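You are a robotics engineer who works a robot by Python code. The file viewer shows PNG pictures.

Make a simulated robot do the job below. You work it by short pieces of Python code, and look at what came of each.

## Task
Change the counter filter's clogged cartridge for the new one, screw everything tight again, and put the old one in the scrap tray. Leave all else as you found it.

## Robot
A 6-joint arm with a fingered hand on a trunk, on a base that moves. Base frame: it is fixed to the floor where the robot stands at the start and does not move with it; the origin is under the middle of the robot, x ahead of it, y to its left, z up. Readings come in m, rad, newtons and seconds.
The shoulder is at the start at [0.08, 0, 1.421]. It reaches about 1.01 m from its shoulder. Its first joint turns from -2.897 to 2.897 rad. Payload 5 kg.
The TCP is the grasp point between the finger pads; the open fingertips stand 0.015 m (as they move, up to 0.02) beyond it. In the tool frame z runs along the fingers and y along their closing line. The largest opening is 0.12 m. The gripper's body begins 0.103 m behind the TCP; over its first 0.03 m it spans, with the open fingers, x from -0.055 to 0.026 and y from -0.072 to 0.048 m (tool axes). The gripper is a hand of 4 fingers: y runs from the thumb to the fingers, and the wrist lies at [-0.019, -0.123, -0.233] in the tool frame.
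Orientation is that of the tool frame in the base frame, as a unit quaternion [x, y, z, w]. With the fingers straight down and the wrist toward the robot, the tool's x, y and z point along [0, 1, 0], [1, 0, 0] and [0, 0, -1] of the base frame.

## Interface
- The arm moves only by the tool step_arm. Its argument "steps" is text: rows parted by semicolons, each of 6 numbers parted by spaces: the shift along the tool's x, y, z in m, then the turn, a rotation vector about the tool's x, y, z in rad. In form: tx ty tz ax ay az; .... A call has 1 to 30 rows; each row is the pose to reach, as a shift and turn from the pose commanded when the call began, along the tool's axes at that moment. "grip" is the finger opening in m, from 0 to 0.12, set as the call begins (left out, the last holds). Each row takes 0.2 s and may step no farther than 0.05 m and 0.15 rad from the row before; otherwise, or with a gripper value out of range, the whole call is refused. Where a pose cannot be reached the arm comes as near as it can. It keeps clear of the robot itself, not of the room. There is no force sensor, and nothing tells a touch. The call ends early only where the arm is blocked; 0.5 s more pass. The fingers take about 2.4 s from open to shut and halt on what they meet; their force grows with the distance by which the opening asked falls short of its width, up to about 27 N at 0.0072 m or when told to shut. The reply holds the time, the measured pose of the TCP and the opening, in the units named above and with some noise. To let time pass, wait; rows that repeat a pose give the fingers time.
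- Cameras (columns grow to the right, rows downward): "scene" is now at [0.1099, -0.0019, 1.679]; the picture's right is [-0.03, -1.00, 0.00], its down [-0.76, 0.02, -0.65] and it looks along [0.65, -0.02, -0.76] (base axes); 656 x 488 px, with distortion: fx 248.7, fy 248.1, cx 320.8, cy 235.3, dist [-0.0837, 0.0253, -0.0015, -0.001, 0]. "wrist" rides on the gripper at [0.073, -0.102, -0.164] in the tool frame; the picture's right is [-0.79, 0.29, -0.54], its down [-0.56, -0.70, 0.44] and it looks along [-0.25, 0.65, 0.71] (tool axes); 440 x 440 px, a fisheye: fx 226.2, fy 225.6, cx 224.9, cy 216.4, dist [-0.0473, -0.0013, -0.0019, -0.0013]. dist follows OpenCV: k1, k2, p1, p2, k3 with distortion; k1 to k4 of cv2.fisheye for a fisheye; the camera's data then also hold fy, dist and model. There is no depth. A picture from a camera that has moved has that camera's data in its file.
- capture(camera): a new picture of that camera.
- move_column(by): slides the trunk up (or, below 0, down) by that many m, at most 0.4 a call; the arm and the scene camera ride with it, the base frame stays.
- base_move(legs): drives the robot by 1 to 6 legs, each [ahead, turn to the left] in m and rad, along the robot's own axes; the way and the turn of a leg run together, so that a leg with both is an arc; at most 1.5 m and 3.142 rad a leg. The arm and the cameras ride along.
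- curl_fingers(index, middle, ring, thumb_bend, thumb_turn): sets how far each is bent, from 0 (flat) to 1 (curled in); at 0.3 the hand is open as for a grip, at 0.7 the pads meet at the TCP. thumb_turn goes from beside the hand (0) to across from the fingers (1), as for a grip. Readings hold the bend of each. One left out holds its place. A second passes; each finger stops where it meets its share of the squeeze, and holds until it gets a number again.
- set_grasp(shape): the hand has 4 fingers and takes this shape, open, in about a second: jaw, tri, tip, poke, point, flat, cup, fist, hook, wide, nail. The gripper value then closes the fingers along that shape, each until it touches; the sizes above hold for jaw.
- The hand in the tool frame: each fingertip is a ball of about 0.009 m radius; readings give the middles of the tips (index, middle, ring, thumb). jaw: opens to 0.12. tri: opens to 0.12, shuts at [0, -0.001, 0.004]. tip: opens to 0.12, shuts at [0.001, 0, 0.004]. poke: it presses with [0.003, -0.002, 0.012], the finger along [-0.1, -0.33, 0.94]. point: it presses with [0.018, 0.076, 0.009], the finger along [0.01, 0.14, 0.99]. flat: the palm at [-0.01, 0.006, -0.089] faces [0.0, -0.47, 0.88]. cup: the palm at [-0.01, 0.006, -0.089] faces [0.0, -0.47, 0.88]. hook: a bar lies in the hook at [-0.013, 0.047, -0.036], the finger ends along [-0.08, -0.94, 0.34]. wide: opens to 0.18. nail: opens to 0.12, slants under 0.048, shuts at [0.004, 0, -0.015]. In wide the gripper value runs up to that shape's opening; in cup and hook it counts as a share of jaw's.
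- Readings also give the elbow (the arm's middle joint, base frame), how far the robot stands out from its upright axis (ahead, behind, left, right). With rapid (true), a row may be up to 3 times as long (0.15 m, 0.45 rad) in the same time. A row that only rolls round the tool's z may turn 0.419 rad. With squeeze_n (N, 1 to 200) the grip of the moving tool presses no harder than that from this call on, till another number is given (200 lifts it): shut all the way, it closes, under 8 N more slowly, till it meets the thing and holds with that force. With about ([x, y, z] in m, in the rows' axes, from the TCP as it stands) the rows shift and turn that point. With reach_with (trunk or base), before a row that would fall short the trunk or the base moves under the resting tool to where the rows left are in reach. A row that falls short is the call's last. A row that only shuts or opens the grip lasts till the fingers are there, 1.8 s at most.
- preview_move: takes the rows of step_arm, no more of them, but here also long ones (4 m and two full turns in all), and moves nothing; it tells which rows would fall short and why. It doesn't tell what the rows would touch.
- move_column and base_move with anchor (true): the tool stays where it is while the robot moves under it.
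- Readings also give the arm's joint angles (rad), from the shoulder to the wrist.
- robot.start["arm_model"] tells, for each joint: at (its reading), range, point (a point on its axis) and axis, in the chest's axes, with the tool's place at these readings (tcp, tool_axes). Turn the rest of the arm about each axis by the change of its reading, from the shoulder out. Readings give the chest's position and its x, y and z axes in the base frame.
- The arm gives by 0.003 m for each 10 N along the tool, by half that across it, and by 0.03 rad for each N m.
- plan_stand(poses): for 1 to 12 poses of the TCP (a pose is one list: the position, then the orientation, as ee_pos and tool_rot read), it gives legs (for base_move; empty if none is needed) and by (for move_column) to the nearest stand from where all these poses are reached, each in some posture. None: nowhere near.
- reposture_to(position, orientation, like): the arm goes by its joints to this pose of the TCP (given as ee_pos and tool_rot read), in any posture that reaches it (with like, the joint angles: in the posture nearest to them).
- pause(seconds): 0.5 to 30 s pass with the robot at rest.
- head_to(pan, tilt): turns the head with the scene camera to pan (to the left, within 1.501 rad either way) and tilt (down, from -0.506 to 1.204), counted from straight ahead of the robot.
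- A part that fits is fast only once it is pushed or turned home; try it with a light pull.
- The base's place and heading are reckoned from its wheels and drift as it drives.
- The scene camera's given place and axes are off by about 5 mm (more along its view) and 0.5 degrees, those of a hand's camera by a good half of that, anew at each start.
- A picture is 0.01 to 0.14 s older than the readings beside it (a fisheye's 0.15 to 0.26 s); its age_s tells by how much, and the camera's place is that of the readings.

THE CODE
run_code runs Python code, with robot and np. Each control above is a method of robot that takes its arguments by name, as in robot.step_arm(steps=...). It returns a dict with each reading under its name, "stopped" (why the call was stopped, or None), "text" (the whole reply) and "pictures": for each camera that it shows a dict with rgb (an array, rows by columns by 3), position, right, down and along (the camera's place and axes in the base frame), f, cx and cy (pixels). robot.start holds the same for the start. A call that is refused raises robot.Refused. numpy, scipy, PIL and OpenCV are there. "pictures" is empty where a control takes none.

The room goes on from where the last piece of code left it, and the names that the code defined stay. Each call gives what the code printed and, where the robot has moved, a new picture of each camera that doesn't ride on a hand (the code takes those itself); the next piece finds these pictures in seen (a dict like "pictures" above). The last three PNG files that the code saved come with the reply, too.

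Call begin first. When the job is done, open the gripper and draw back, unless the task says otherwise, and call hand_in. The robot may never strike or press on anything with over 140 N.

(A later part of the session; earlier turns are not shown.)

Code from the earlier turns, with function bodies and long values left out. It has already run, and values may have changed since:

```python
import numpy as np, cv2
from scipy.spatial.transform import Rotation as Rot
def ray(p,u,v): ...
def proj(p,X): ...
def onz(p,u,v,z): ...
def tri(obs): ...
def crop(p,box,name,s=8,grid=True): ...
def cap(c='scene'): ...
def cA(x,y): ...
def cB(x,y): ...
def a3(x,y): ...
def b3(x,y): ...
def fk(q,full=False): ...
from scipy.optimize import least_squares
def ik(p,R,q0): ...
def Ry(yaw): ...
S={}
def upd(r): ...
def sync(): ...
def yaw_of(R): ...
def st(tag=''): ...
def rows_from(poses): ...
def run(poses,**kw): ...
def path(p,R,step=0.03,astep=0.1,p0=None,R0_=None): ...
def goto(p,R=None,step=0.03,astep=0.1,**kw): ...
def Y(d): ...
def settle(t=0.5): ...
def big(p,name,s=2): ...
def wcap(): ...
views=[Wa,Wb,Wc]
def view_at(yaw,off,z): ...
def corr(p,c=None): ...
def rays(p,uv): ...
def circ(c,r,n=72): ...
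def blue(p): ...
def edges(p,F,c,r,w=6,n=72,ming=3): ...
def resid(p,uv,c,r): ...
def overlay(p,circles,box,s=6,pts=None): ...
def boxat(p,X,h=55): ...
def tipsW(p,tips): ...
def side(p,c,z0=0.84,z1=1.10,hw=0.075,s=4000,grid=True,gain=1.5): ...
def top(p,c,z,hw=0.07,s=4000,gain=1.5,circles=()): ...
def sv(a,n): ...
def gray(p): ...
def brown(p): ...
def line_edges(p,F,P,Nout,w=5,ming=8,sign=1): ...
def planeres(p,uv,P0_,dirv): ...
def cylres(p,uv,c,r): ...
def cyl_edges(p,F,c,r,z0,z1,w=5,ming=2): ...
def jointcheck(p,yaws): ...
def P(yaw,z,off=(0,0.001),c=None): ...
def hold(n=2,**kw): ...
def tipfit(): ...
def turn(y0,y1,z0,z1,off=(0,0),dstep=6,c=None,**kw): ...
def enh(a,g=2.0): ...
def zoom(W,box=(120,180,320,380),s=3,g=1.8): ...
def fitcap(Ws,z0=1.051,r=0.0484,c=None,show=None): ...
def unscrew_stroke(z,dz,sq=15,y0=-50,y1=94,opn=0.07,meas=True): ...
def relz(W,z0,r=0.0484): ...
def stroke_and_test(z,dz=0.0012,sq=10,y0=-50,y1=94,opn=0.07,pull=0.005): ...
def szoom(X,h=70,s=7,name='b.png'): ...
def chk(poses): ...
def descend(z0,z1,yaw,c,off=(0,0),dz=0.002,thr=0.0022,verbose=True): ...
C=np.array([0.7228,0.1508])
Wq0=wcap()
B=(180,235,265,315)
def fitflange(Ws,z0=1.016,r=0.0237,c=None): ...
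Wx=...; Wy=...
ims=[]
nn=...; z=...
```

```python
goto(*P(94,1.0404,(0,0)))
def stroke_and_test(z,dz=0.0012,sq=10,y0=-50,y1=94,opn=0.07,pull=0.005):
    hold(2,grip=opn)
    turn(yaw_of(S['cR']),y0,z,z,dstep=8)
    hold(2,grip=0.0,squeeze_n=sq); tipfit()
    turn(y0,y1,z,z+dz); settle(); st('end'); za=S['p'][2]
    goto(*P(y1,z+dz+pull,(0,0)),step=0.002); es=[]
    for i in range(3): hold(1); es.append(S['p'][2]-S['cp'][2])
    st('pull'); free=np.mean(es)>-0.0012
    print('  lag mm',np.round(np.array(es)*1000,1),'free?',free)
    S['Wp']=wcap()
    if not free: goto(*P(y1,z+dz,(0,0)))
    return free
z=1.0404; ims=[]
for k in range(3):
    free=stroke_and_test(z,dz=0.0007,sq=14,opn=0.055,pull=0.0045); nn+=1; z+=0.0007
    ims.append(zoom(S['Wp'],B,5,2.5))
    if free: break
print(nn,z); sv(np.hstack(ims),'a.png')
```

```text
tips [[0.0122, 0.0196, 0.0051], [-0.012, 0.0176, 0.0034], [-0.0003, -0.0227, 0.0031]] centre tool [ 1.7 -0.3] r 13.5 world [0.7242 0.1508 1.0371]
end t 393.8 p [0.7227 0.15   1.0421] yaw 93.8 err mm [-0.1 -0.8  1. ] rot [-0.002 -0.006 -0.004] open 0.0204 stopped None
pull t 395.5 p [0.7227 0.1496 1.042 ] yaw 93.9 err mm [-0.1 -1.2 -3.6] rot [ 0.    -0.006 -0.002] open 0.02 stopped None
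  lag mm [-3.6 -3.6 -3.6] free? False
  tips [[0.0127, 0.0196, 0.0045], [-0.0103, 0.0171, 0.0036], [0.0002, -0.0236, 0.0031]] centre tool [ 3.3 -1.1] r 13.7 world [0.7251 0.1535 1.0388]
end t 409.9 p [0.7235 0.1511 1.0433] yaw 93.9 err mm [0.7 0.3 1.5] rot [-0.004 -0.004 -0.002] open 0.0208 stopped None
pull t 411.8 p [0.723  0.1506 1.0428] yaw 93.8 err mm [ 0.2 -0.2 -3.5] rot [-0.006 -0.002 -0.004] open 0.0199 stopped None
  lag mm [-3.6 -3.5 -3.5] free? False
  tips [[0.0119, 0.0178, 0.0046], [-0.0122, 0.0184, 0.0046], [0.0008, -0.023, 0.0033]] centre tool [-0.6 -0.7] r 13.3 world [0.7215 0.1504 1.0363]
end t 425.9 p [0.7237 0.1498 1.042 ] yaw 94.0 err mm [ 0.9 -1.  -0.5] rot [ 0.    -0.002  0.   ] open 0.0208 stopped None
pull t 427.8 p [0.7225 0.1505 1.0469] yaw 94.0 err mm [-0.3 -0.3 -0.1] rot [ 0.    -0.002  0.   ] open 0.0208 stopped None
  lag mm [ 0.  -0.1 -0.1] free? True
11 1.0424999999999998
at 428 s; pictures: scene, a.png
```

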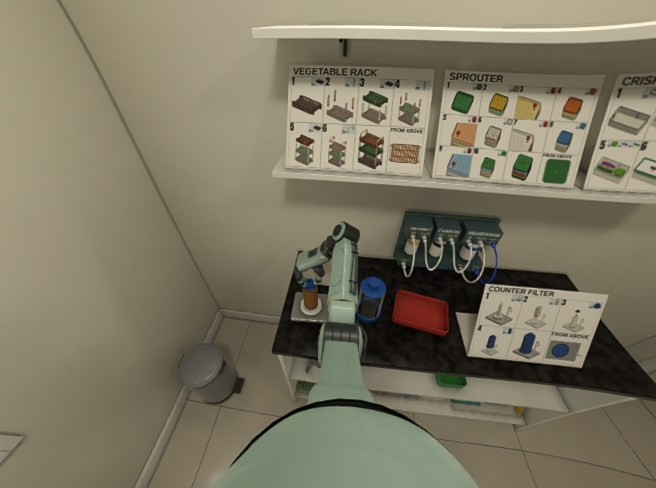

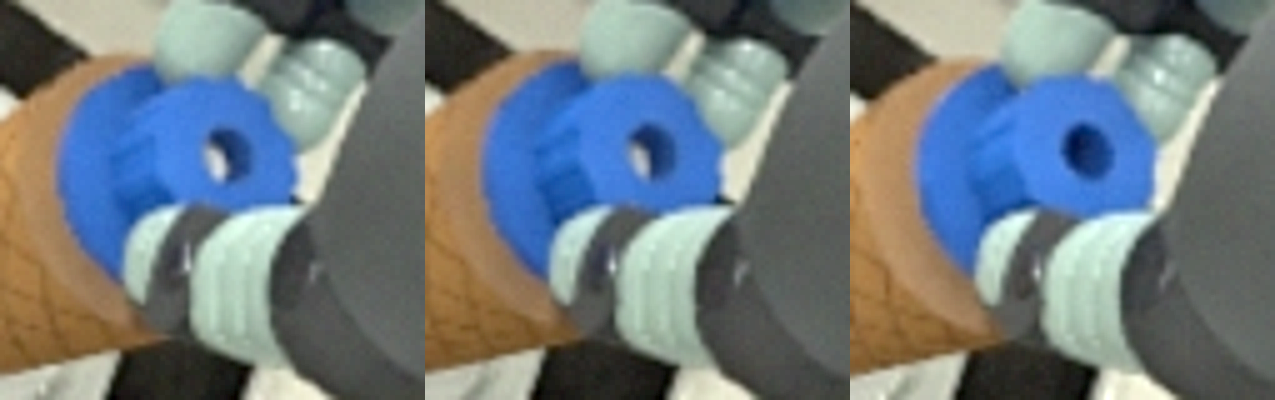

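```python
goto(*P(94,1.075,(0,0)),step=0.004); settle(); st(); tipfit(); Wa_=wcap()
goto(*P(94,1.10,(0,0)),step=0.01)
N=np.array([0.595,-0.03])
turn(94,30,1.10,1.10,dstep=6)
p1=path(*P(15,1.10,(0,0),[0.61,0.08]),step=0.015); chk(p1); run(p1)
p1=path(*P(15,0.90,(0,0),N),step=0.015); chk(p1); run(p1); settle(); st(); tipfit(); Wb_=wcap()
sv(np.hstack([zoom(Wa_,(160,215,285,335),5,2.2),zoom(Wb_,(160,215,285,335),5,2.2)]),'a.png'); big(Wb_,'c.png')
szoom([N[0],N[1],0.9]);
```

```text
t 430.3 p [0.7231 0.1496 1.0753] yaw 94.0 err mm [ 0.3 -1.2  0.3] rot [ 0.    -0.002  0.   ] open 0.0208 stopped None
  tips [[0.0102, 0.0179, 0.0053], [-0.0107, 0.0189, 0.0036], [-0.0008, -0.0231, 0.0021]] centre tool [-1.2 -1. ] r 13.1 world [0.7244 0.1487 1.0716]
  ik worst 0.0 max j6 1.647 last [-0.08  0.11  0.    2.17  0.11 -1.65 -0.14]
  ik worst 0.0 max j6 1.61 last [ 0.22 -0.05  0.    1.74  0.32 -1.12 -0.54]
 t 440.6 p [ 0.5964 -0.0322  0.9004] yaw 15.0 err mm [ 1.4 -2.2  0.4] rot [-0.003 -0.008 -0.001] open 0.0207 stopped None
  tips [[0.0123, 0.0173, 0.0049], [-0.0123, 0.0182, 0.0047], [0.0001, -0.0244, 0.0037]] centre tool [-0.7 -1.5] r 13.9 world [ 0.5951 -0.0333  0.896 ]
at 441 s; pictures: scene, a.png, c.png, b.png
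```

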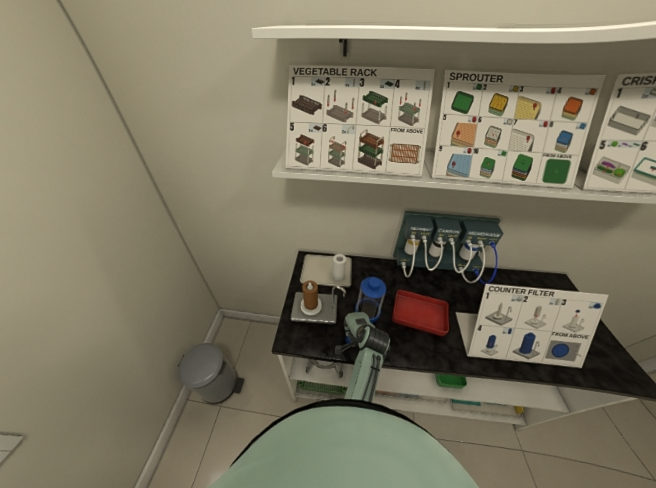

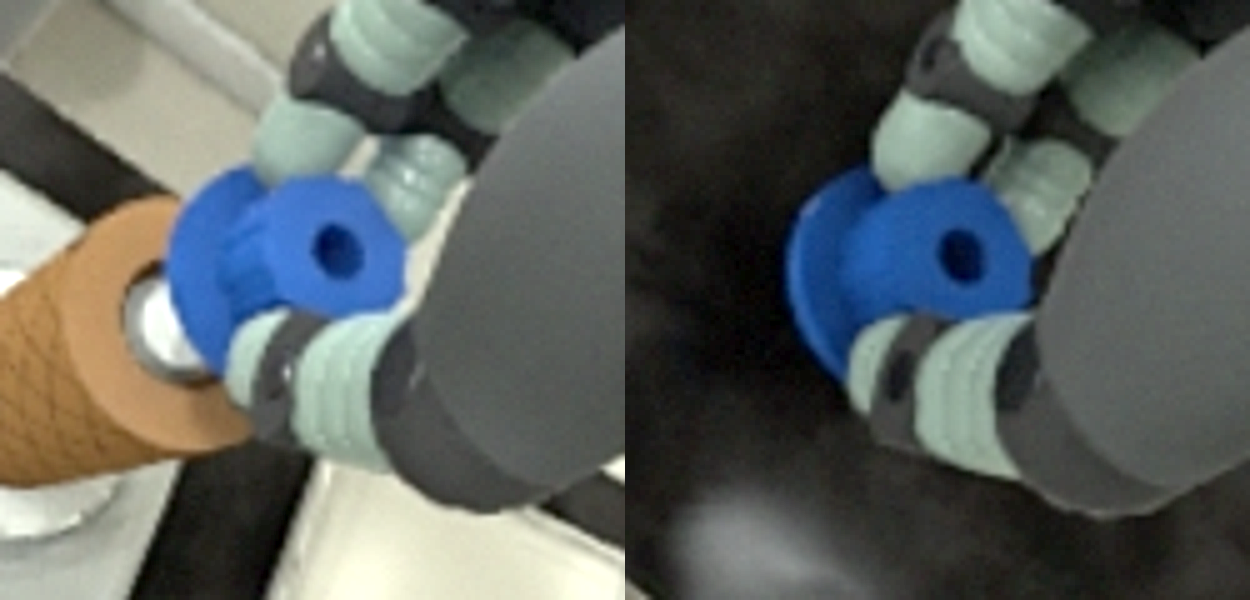

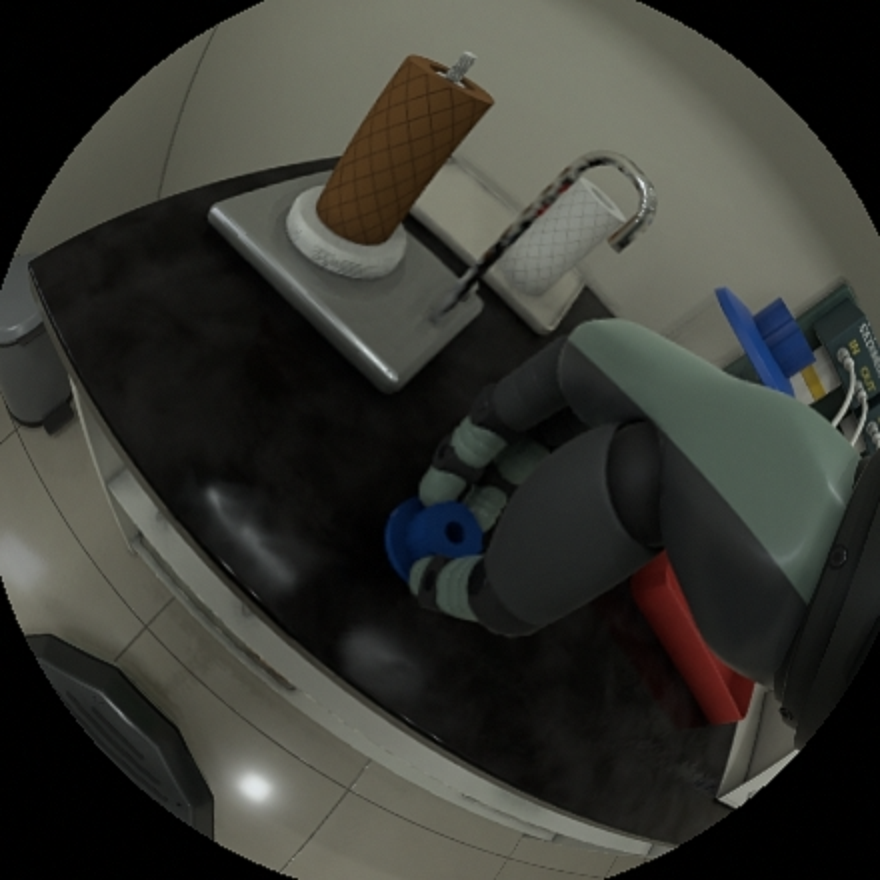

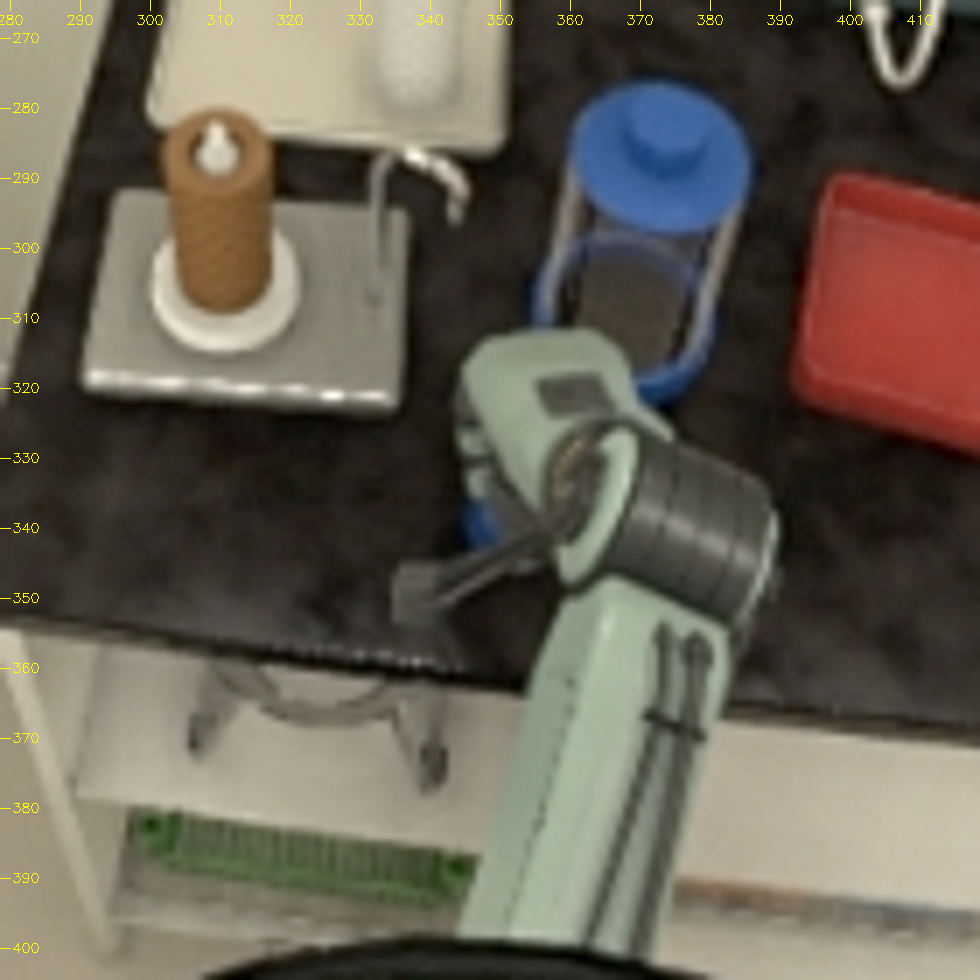

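```python
Wstud0=Wb_
goto(*P(15,0.880,(0,0),N),step=0.008)
zc,zm=descend(0.880,0.860,15,N,dz=0.0015); print(zc,zm); st(); tipfit()
Wc_=wcap()
sv(zoom(Wc_,(160,215,285,335),5,2.2),'a.png')
sv(side(corr(Wstud0),C,0.95,1.06,0.05,8000),'b.png')
```

```text
[(0.8785, np.float64(-0.5)), (0.877, np.float64(-0.5)), (0.8755, np.float64(1.0)), (0.874, np.float64(-0.0)), (0.8725, np.float64(-0.5)), (0.871, np.float64(0.2)), (0.8695, np.float64(0.8)), (0.868, np.float64(2.0)), (0.8665, np.float64(3.0)), ('again', np.float64(3.0))]
0.8665000000000005 0.8695
 t 446.4 p [ 0.5966 -0.0303  0.8695] yaw 15.0 err mm [ 1.6 -0.3  3. ] rot [-0.005 -0.006 -0.001] open 0.0215 stopped None
  tips [[0.0126, 0.0162, 0.0041], [-0.011, 0.0181, 0.0037], [-0.0009, -0.0247, 0.0035]] centre tool [-0.7 -2.1] r 13.6 world [ 0.5948 -0.0316  0.8657]
at 446 s; pictures: scene, a.png, b.png
```

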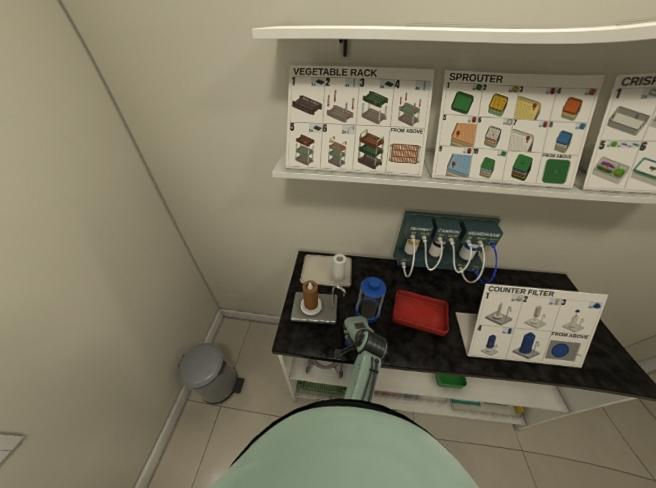

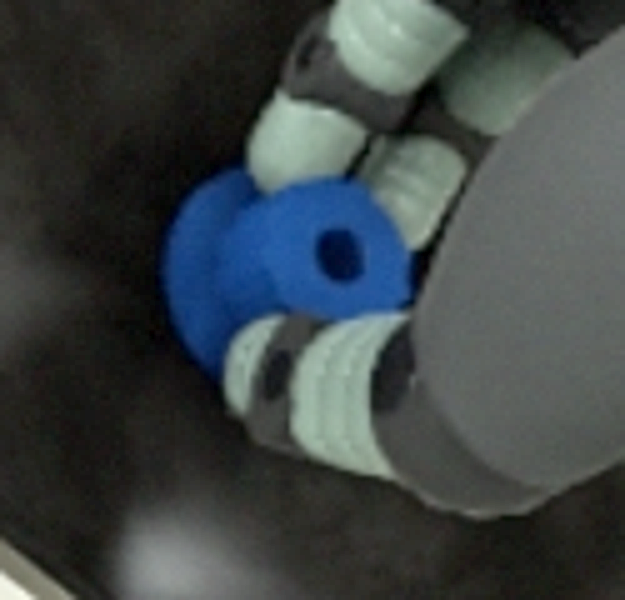

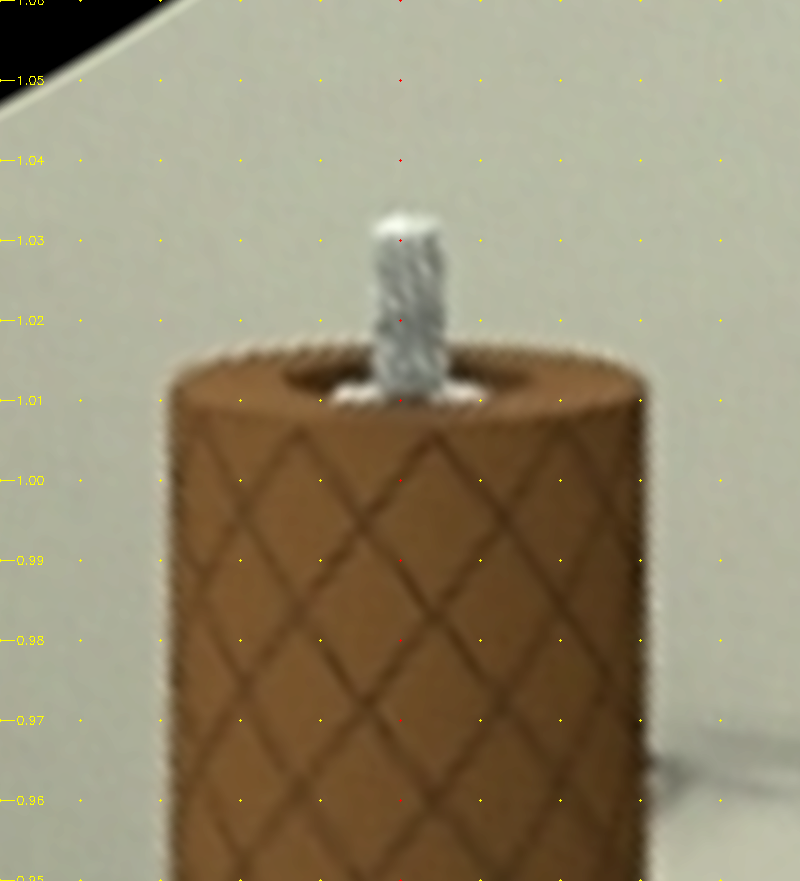

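```python
goto(*P(15,0.8693,(0,0),N))
hold(3,grip=0.055); settle(); Wn_a=wcap()
goto(*P(15,0.93,(0,0),N),step=0.01); settle(); Wn_b=wcap()
goto(*P(15,1.08,(0,0),[0.60,0.03]),step=0.025,grip=0.088)
goto(*P(15,1.08,(0,0)),step=0.025)
goto(*P(15,0.992,(0,0)),step=0.012); settle(); st(); Wo0=wcap()
hold(3,grip=0.0,squeeze_n=10); settle(); st(); tipfit(); Wo1=wcap()
sv(np.hstack([zoom(Wo0),zoom(Wo1)]),'a.png')
sv(np.hstack([top(corr(Wn_a),N,0.870,0.04,6000,2.5),top(corr(Wn_b),N,0.870,0.04,6000,2.5)]),'b.png')
```

```text
t 457.9 p [0.7225 0.1497 0.9905] yaw 15.1 err mm [-0.3 -1.1 -1.5] rot [-0.005 -0.006  0.002] open 0.0892 stopped None
 t 461.6 p [0.7228 0.1498 0.9902] yaw 15.1 err mm [ 0.  -1.  -1.8] rot [-0.005 -0.009  0.002] open 0.051 stopped None
  tips [[0.0118, 0.0331, 0.0057], [-0.0117, 0.032, 0.0038], [0.0003, -0.0391, 0.0035]] centre tool [ 1.7 -2.3] r 27.8 world [0.7202 0.1508 0.9858]
at 462 s; pictures: scene, a.png, b.png
```

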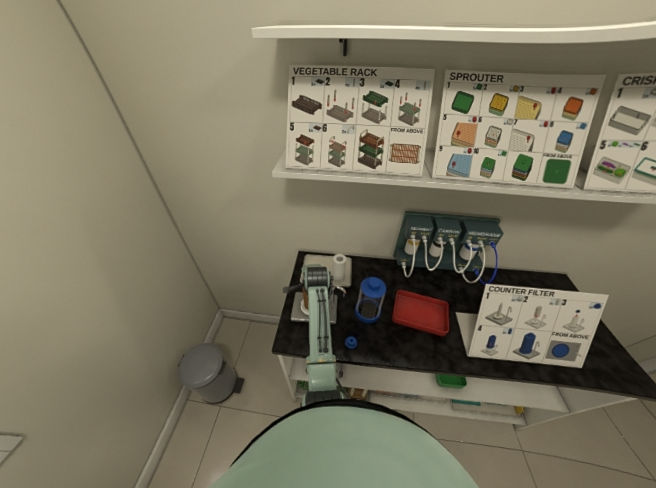

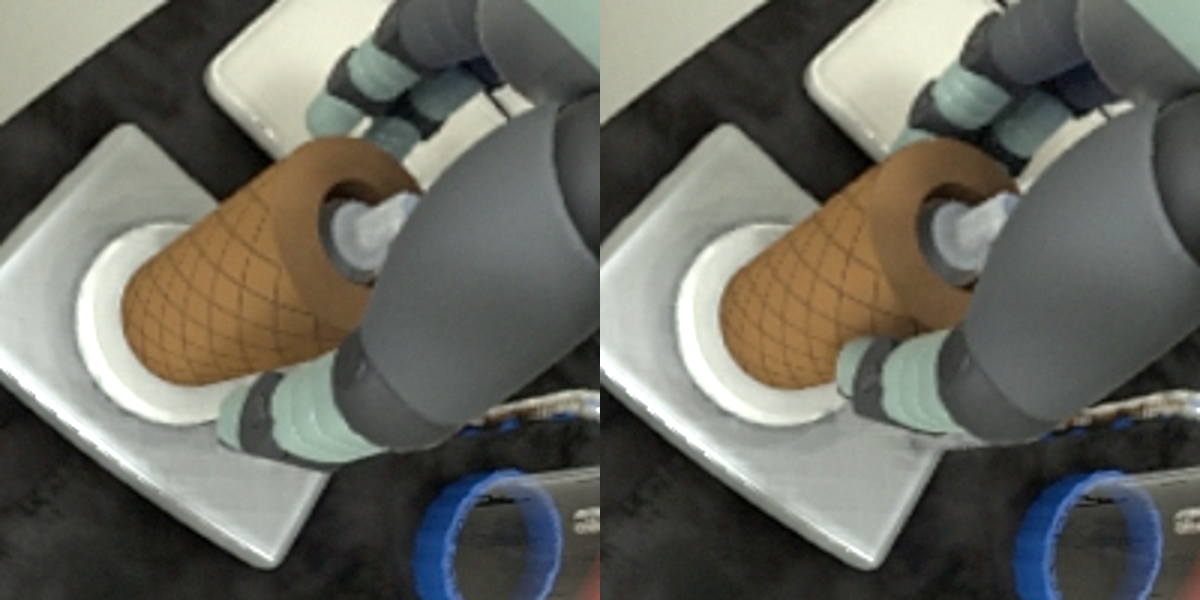

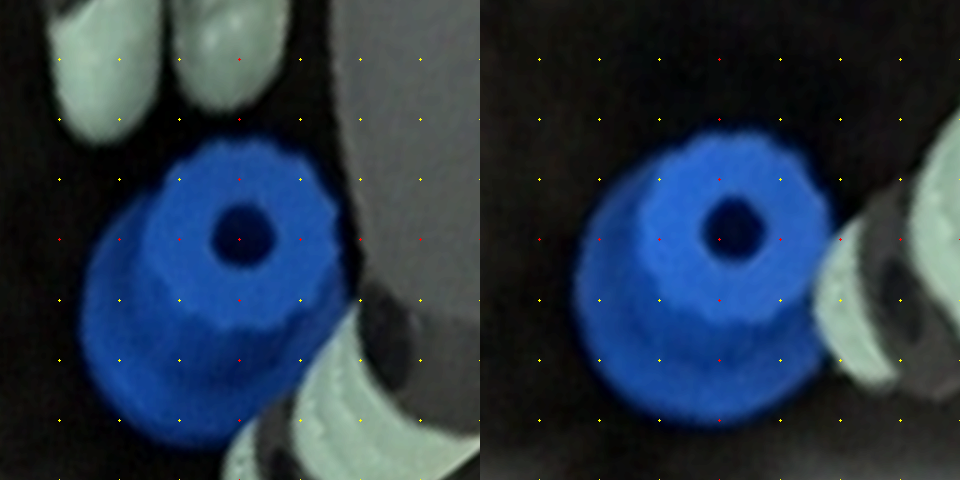

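```python
hold(1,grip=0.0,squeeze_n=14)
goto(*P(15,1.002,(0,0)),step=0.004); settle(); st(); Wo2=wcap()
assert S['p'][2]>0.998
goto(*P(15,1.08,(0,0)),step=0.008); settle(); st(); tipfit(); Wo3=wcap()
assert S['p'][2]>1.076
goto(*P(15,1.19,(0,0)),step=0.01); settle(); st(); tipfit(); Wo4=wcap()
sv(np.hstack([zoom(w) for w in (Wo2,Wo3,Wo4)]),'a.png'); big(Wo4,'c.png')
```

```text
t 463.8 p [0.723  0.1491 1.0016] yaw 15.0 err mm [ 0.2 -1.7 -0.4] rot [-0.005 -0.006 -0.001] open 0.0494 stopped None
 t 466.6 p [0.7211 0.1514 1.0809] yaw 15.0 err mm [-1.7  0.6  0.9] rot [-0.007 -0.01  -0.001] open 0.0496 stopped None
  tips [[0.0112, 0.0329, 0.0049], [-0.0106, 0.0322, 0.0043], [-0.0006, -0.038, 0.0033]] centre tool [ 1.4 -1.9] r 27.2 world [0.7189 0.1522 1.0767]
 t 469.7 p [0.7207 0.1492 1.1892] yaw 15.1 err mm [-2.1 -1.6 -0.8] rot [-0.004  0.001  0.002] open 0.0499 stopped None
  tips [[0.0109, 0.0321, 0.0047], [-0.0122, 0.0307, 0.0045], [0.0012, -0.0386, 0.0033]] centre tool [ 1.4 -2.6] r 27.0 world [0.7178 0.1499 1.185 ]
at 470 s; pictures: scene, a.png, c.png
```

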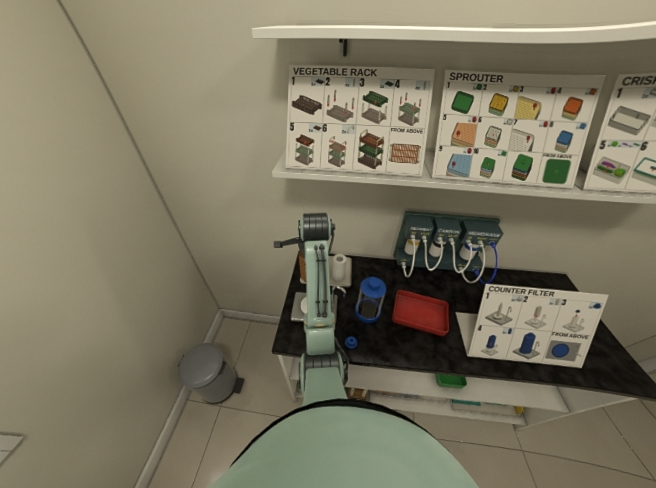

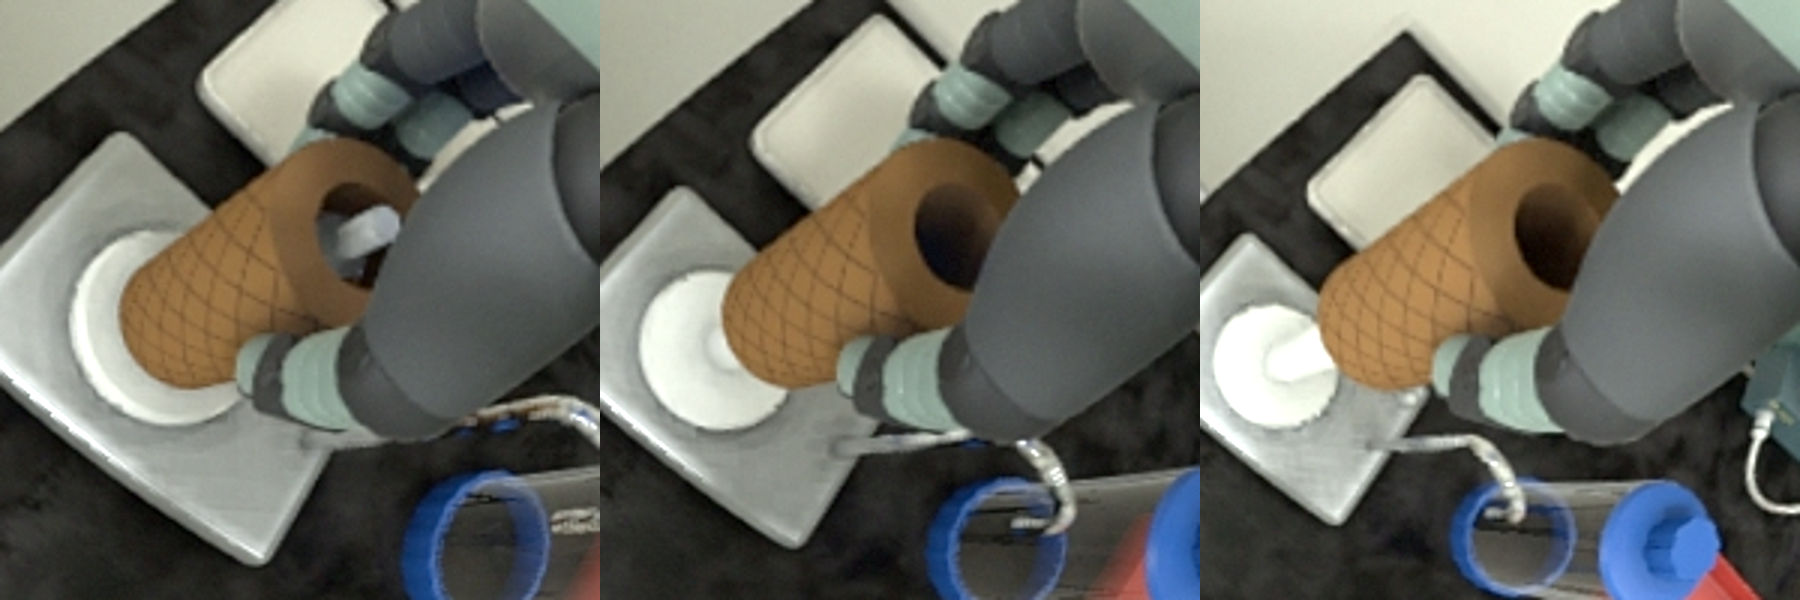

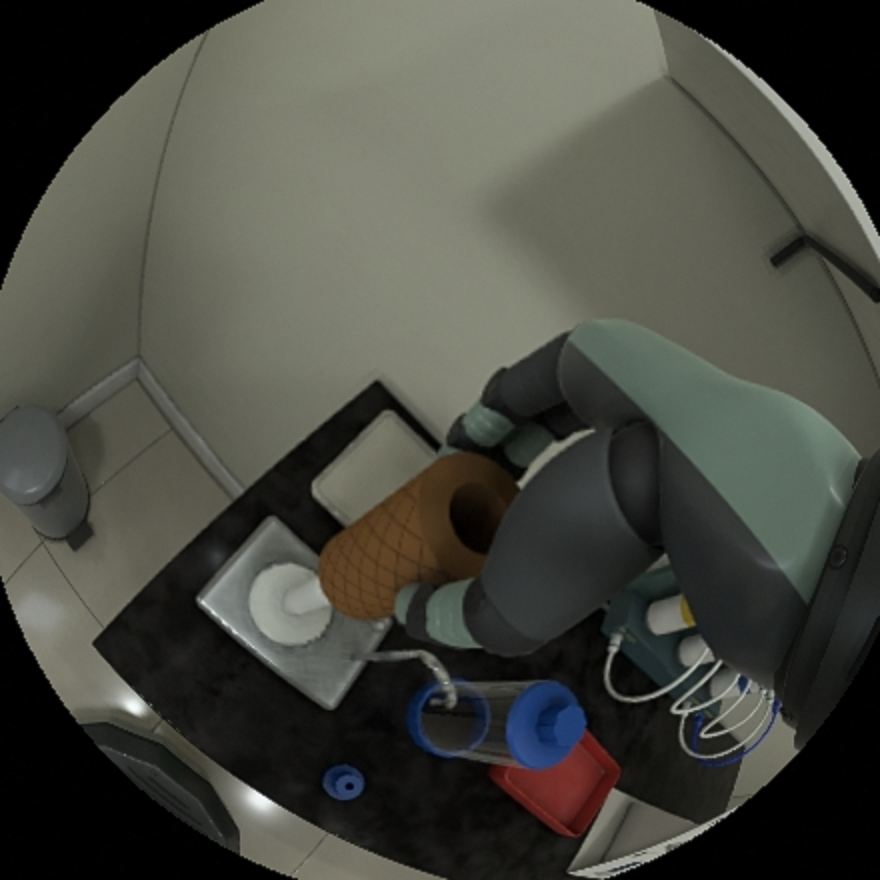

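```python
T=np.array([0.757,-0.31])
p1=path(*P(0,1.19,(0,0),[0.64,-0.05]),step=0.02); chk(p1); run(p1)
p1=path(*P(-10,1.19,(0,0),[0.67,-0.28]),step=0.02); chk(p1); run(p1)
p1=path(*P(-10,1.04,(0,0),T),step=0.02); chk(p1); run(p1); settle(); st(); Wt=wcap()
sv(top(corr(Wt),T,0.885,0.16,2500),'a.png'); big(Wt,'c.png')
```

```text
ik worst 0.0 max j6 1.894 last [ 0.18  0.33  0.    2.21  0.11 -1.89 -0.11]
  ik worst 0.0 max j6 1.889 last [ 0.59  0.52  0.    1.85  0.25 -1.76 -0.29]
  ik worst 0.0 max j6 1.708 last [ 0.55  0.56  0.    1.28  0.23 -1.25 -0.38]
 t 478.7 p [ 0.758  -0.3108  1.0405] yaw -10.0 err mm [ 1.  -0.8  0.5] rot [0. 0. 0.] open 0.0493 stopped None
at 479 s; pictures: scene, a.png, c.png
```

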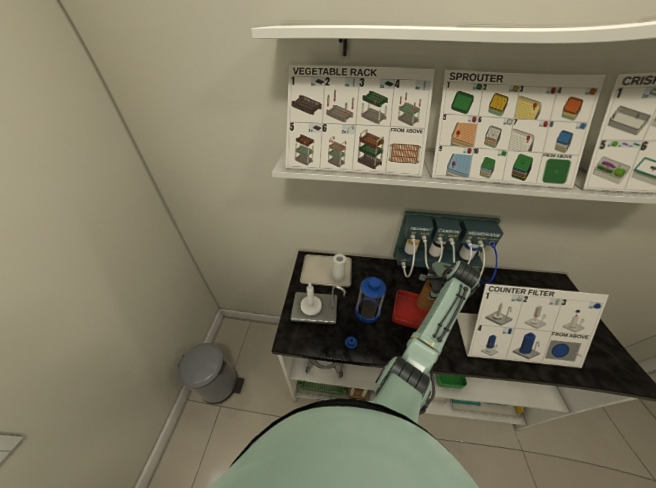

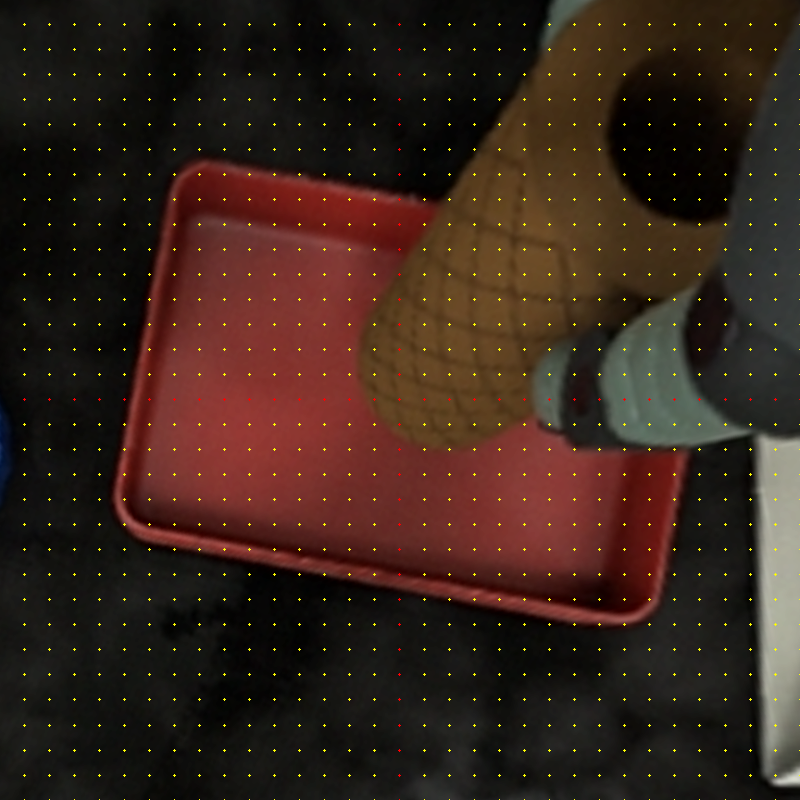

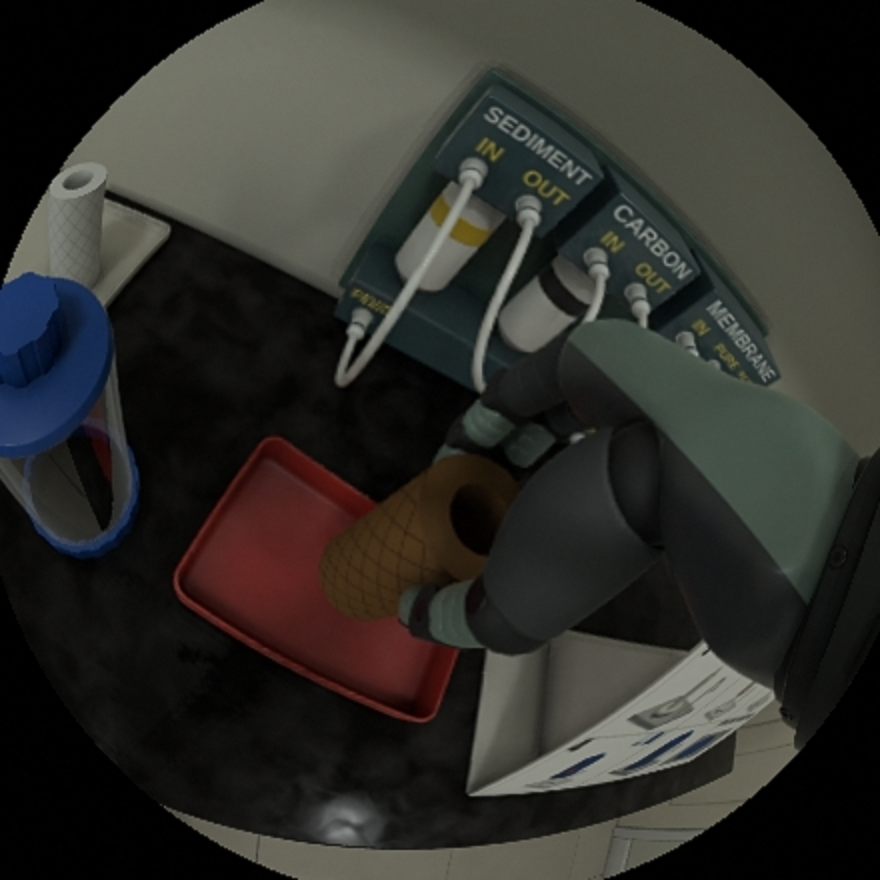

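```python
goto(*P(-10,0.968,(0,0),T),step=0.012)
zc,zm=descend(0.968,0.94,-10,T,dz=0.002); print(zc,zm); st(); tipfit()
assert zc>0.9401
goto(*P(-10,zm-0.0005,(0,0),T))
hold(3,grip=0.088); settle(); Wt1=wcap()
goto(*P(-10,1.03,(0,0),T),step=0.012); settle(); Wt2=wcap()
sv(np.hstack([zoom(Wt1),zoom(Wt2)]),'a.png')
```

```text
[(0.966, np.float64(2.1)), (0.964, np.float64(1.3)), (0.962, np.float64(1.7)), (0.96, np.float64(2.0)), (0.958, np.float64(1.4)), (0.956, np.float64(1.9)), (0.954, np.float64(1.9)), (0.952, np.float64(3.4)), ('again', np.float64(3.4))]
0.952 0.9554
 t 484.7 p [ 0.7581 -0.3091  0.9554] yaw -10.0 err mm [1.1 0.9 3.4] rot [-0.002 -0.001  0.   ] open 0.0493 stopped None
  tips [[0.0109, 0.0321, 0.0047], [-0.0122, 0.0307, 0.0045], [0.0002, -0.039, 0.0026]] centre tool [ 1.4 -2.8] r 27.2 world [ 0.7556 -0.3072  0.9515]
at 490 s; pictures: scene, a.png
```

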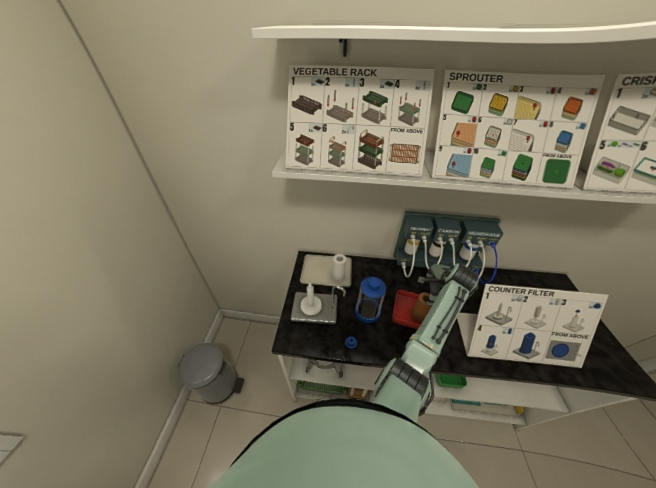

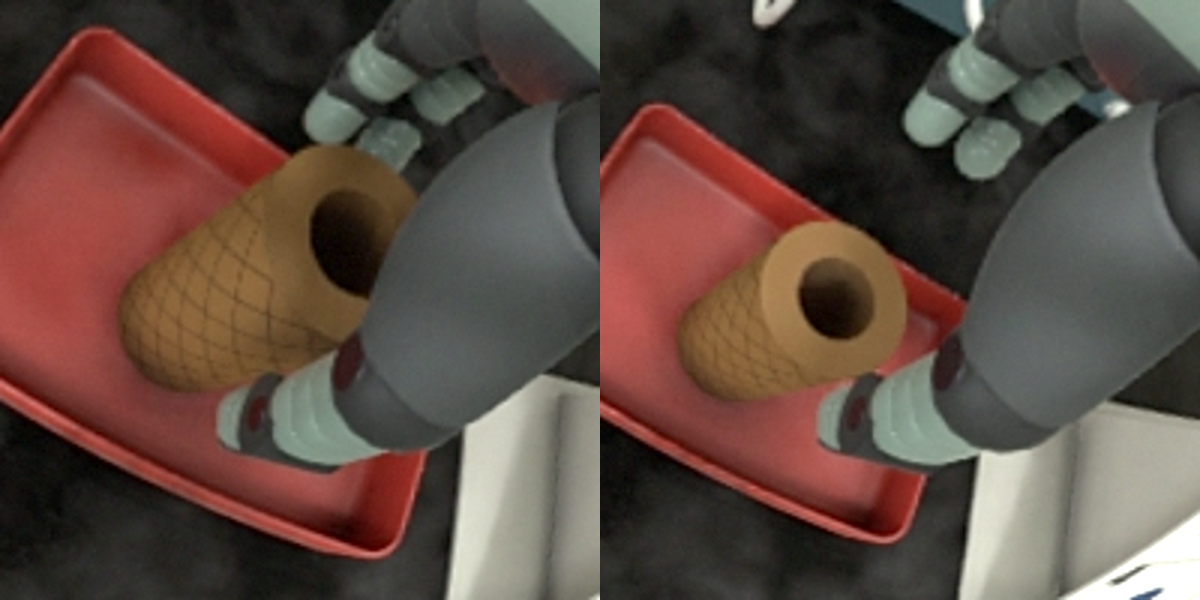

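```python
goto(*P(-10,1.13,(0,0),[0.72,-0.30]),step=0.025)
p1=path(*P(5,1.13,(0,0),[0.70,0.02]),step=0.03); chk(p1); run(p1); settle(); st()
Wp0=wcap()
pb=S['p'].copy()
upd(robot.move_column(by=-0.12,anchor=True)); settle(); st('after trunk'); print(S['r']['text'])
NC=np.array([0.917,0.052])
sv(np.hstack([top(corr(v),NC,0.975,0.05,4000,1.2) for v in (views[0],views[5],views[6],Wp0)]),'a.png'); big(Wp0,'b.png')
```

```text
ik worst 0.0 max j6 1.649 last [ 0.02  0.33  0.    1.96  0.06 -1.65 -0.08]
 t 494.7 p [0.6994 0.0197 1.1326] yaw 4.9 err mm [-0.6 -0.3  2.6] rot [-0.006 -0.003 -0.001] open 0.0885 stopped None
after trunk t 497.6 p [0.7006 0.0193 1.1328] yaw 4.9 err mm [ 0.6 -0.7  2.8] rot [-0.006 -0.003 -0.001] open 0.0885 stopped None
time_s: 497.6
ee_pos: [0.7006, 0.0193, 1.1328]
tool_rot: [0.676, 0.737, -0.001, 0.003]
opening: 0.0885
shape: tri
bend: [0.41, 0.41, 0.95, 0.4, 0.99]
fingertips: [[0.0105, 0.0522, 0.0055], [-0.0122, 0.0535, 0.0047], [-0.0333, -0.0086, -0.0643], [-0.0002, -0.0536, 0.0036]]
joint angles: [0.023, 0.543, 0.0, 2.073, 0.066, -1.967, -0.063]
elbow: [0.3729, -0.0076, 1.089]
trunk travel left (down, up): [-0.699, 0.141]
robot x, y, heading: [0.0527, -0.0014, 0.001]
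stands out: [0.738, 0.296, 0.338, 0.338]
chest position: [0.051, -0.0003, 1.4198]
chest axes: [[1.0, 0.0003, -0.0001], [-0.0003, 1.0, 0.0], [0.0001, 0.0, 1.0]]
head pan, tilt: [0.15, 0.749]
at 498 s; pictures: scene, a.png, b.png
```

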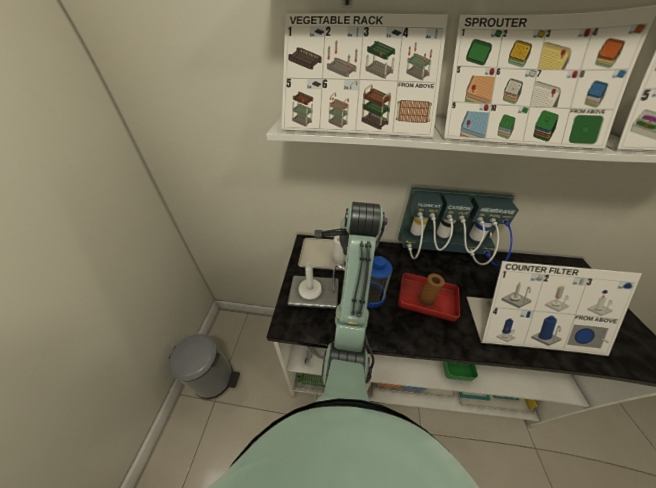

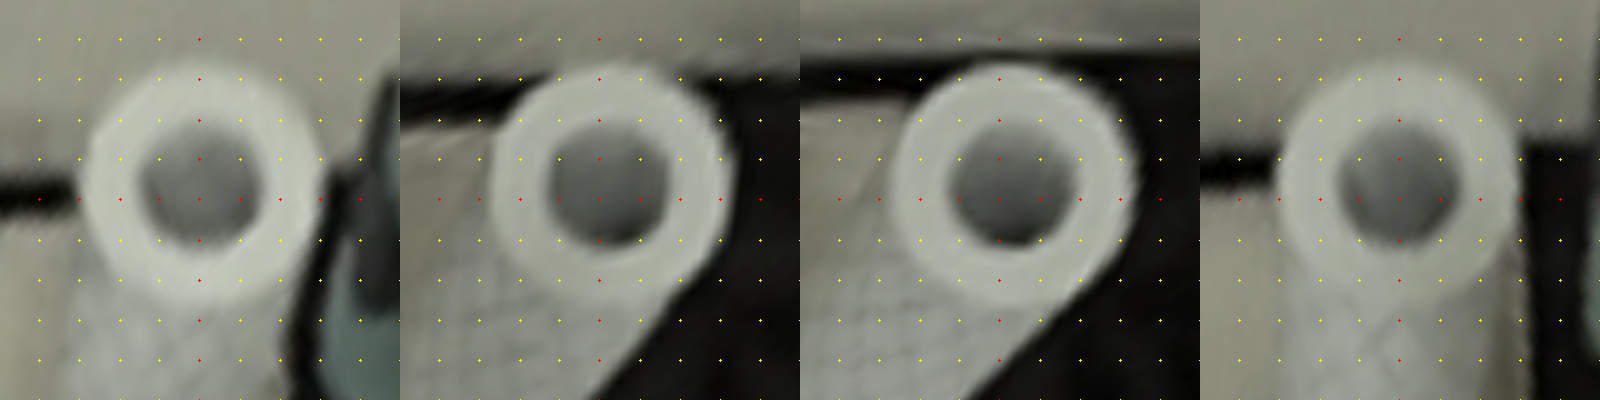

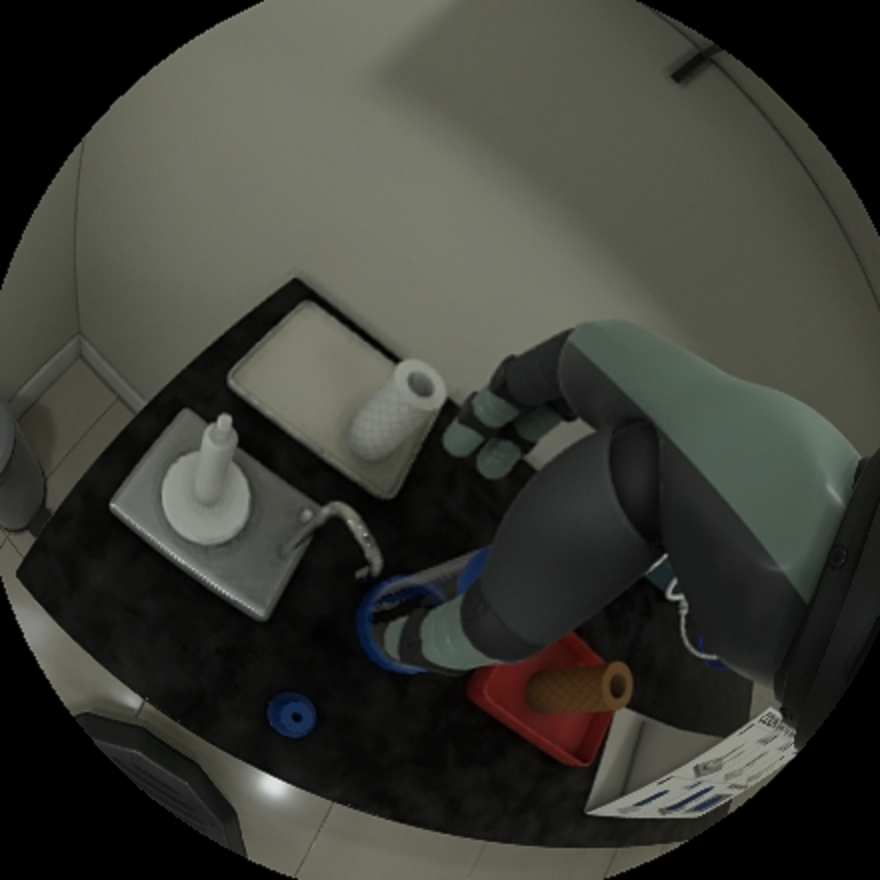

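```python
NC=np.array([0.9195,0.051])
p1=path(*P(5,1.10,(0,0),[0.80,0.051]),step=0.025); 
p2=path(*P(5,1.03,(0,0),NC),step=0.02,p0=p1[-1][0],R0_=p1[-1][1])
p3=path(*P(5,0.956,(0,0),NC),step=0.01,p0=p2[-1][0],R0_=p2[-1][1])
assert chk(p1+p2+p3)
run(p1+p2); settle(); st(); Wv=wcap(); print(S['r']['elbow'],S['r']['chest position'])
sv(top(corr(Wv),NC,0.977,0.05,6000,1.2,circles=(0.0295,0.0155)),'a.png'); big(Wv,'b.png')
```

```text
ik worst 0.0 max j6 1.912 last [-0.03  0.83  0.    0.9   0.04 -1.08 -0.06]
 t 501.6 p [0.9196 0.0483 1.0331] yaw 4.9 err mm [ 0.1 -2.7  3.1] rot [-0.006 -0.003 -0.001] open 0.0885 stopped None
[0.467, 0.0098, 1.1858] [0.0509, -0.0003, 1.4198]
at 502 s; pictures: scene, a.png, b.png
```

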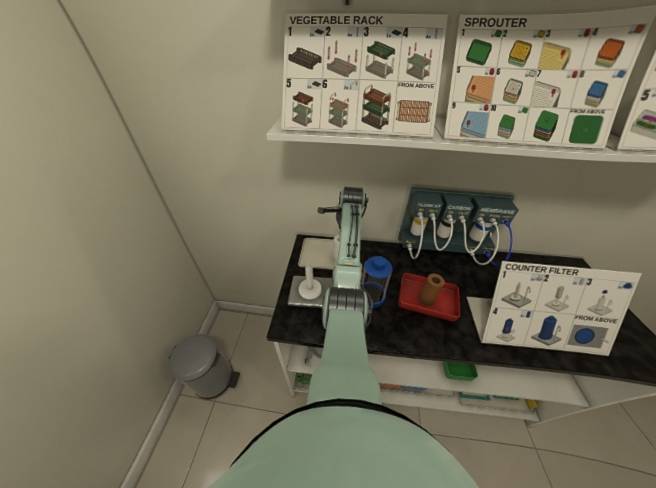

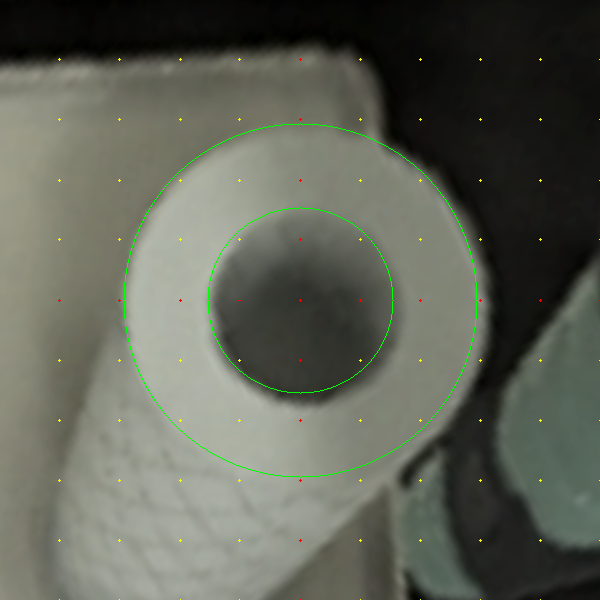

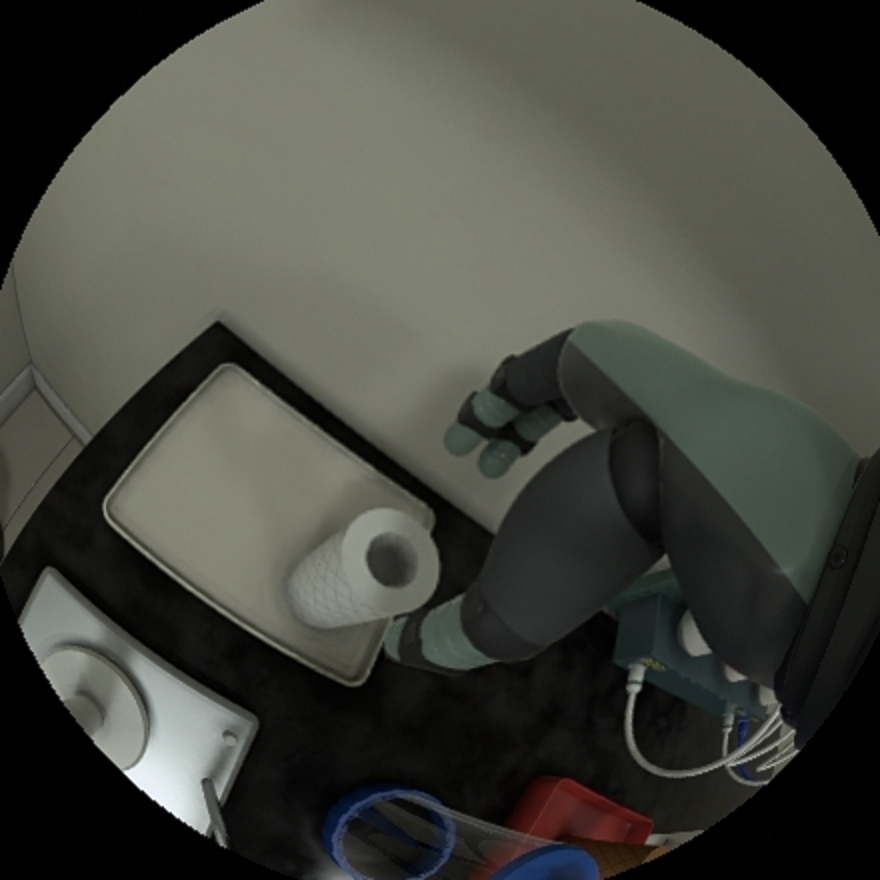

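```python
def fine(p,R,n=2,g=0.7):
    p=np.array(p,float)
    for i in range(n):
        e=S['p']-S['cp']; er=Rot.from_matrix(S['R']@S['cR'].T).as_rotvec()
        S['cp']=S['cp']+g*e; S['cR']=Rot.from_rotvec(g*er).as_matrix()@S['cR']
        goto(p,R); settle()
NC=np.array([0.9188,0.0503])
fine(*P(5,1.03,(0,0),NC)); st()
goto(*P(5,0.956,(0,0),NC),step=0.01); settle(); st(); Wv0=wcap()
hold(3,grip=0.0,squeeze_n=6); settle(); st(); tipfit(); Wv1=wcap()
hold(2,grip=0.0,squeeze_n=14); settle(); st(); tipfit()
goto(*P(5,1.0,(0,0),NC),step=0.008); settle(); st(); tipfit(); Wv2=wcap()
sv(np.hstack([zoom(w,g=1.4) for w in (Wv0,Wv1,Wv2)]),'a.png')
```

```text
t 503.8 p [0.9184 0.0503 1.0306] yaw 4.9 err mm [-0.4  0.   0.6] rot [ 0.004 -0.004 -0.001] open 0.0885 stopped None
 t 506.4 p [0.9177 0.0505 0.9555] yaw 4.9 err mm [-1.1  0.2 -0.5] rot [ 0.004 -0.004 -0.001] open 0.0885 stopped None
 t 510.0 p [0.9171 0.0498 0.9564] yaw 4.9 err mm [-1.7 -0.5  0.4] rot [ 0.004 -0.004 -0.001] open 0.0509 stopped None
  tips [[0.0107, 0.0329, 0.0054], [-0.0111, 0.0319, 0.005], [0.0007, -0.041, 0.0028]] centre tool [ 1.4 -3.5] r 28.5 world [0.9135 0.051  0.952 ]
 t 511.3 p [0.9171 0.0498 0.9564] yaw 4.9 err mm [-1.7 -0.5  0.4] rot [ 0.004 -0.004 -0.001] open 0.049 stopped None
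  tips [[0.012, 0.0311, 0.0055], [-0.0112, 0.0311, 0.0048], [-0.0004, -0.0387, 0.0033]] centre tool [ 0.4 -2.8] r 26.9 world [0.9143 0.05   0.9519]
 t 513.3 p [0.9174 0.0501 1.0005] yaw 4.8 err mm [-1.4 -0.2  0.5] rot [ 0.004  0.007 -0.004] open 0.049 stopped None
  tips [[0.012, 0.0311, 0.0055], [-0.0112, 0.0311, 0.0048], [-0.0004, -0.0387, 0.0033]] centre tool [ 0.4 -2.8] r 26.9 world [0.9145 0.0503 0.996 ]
at 513 s; pictures: scene, a.png
```

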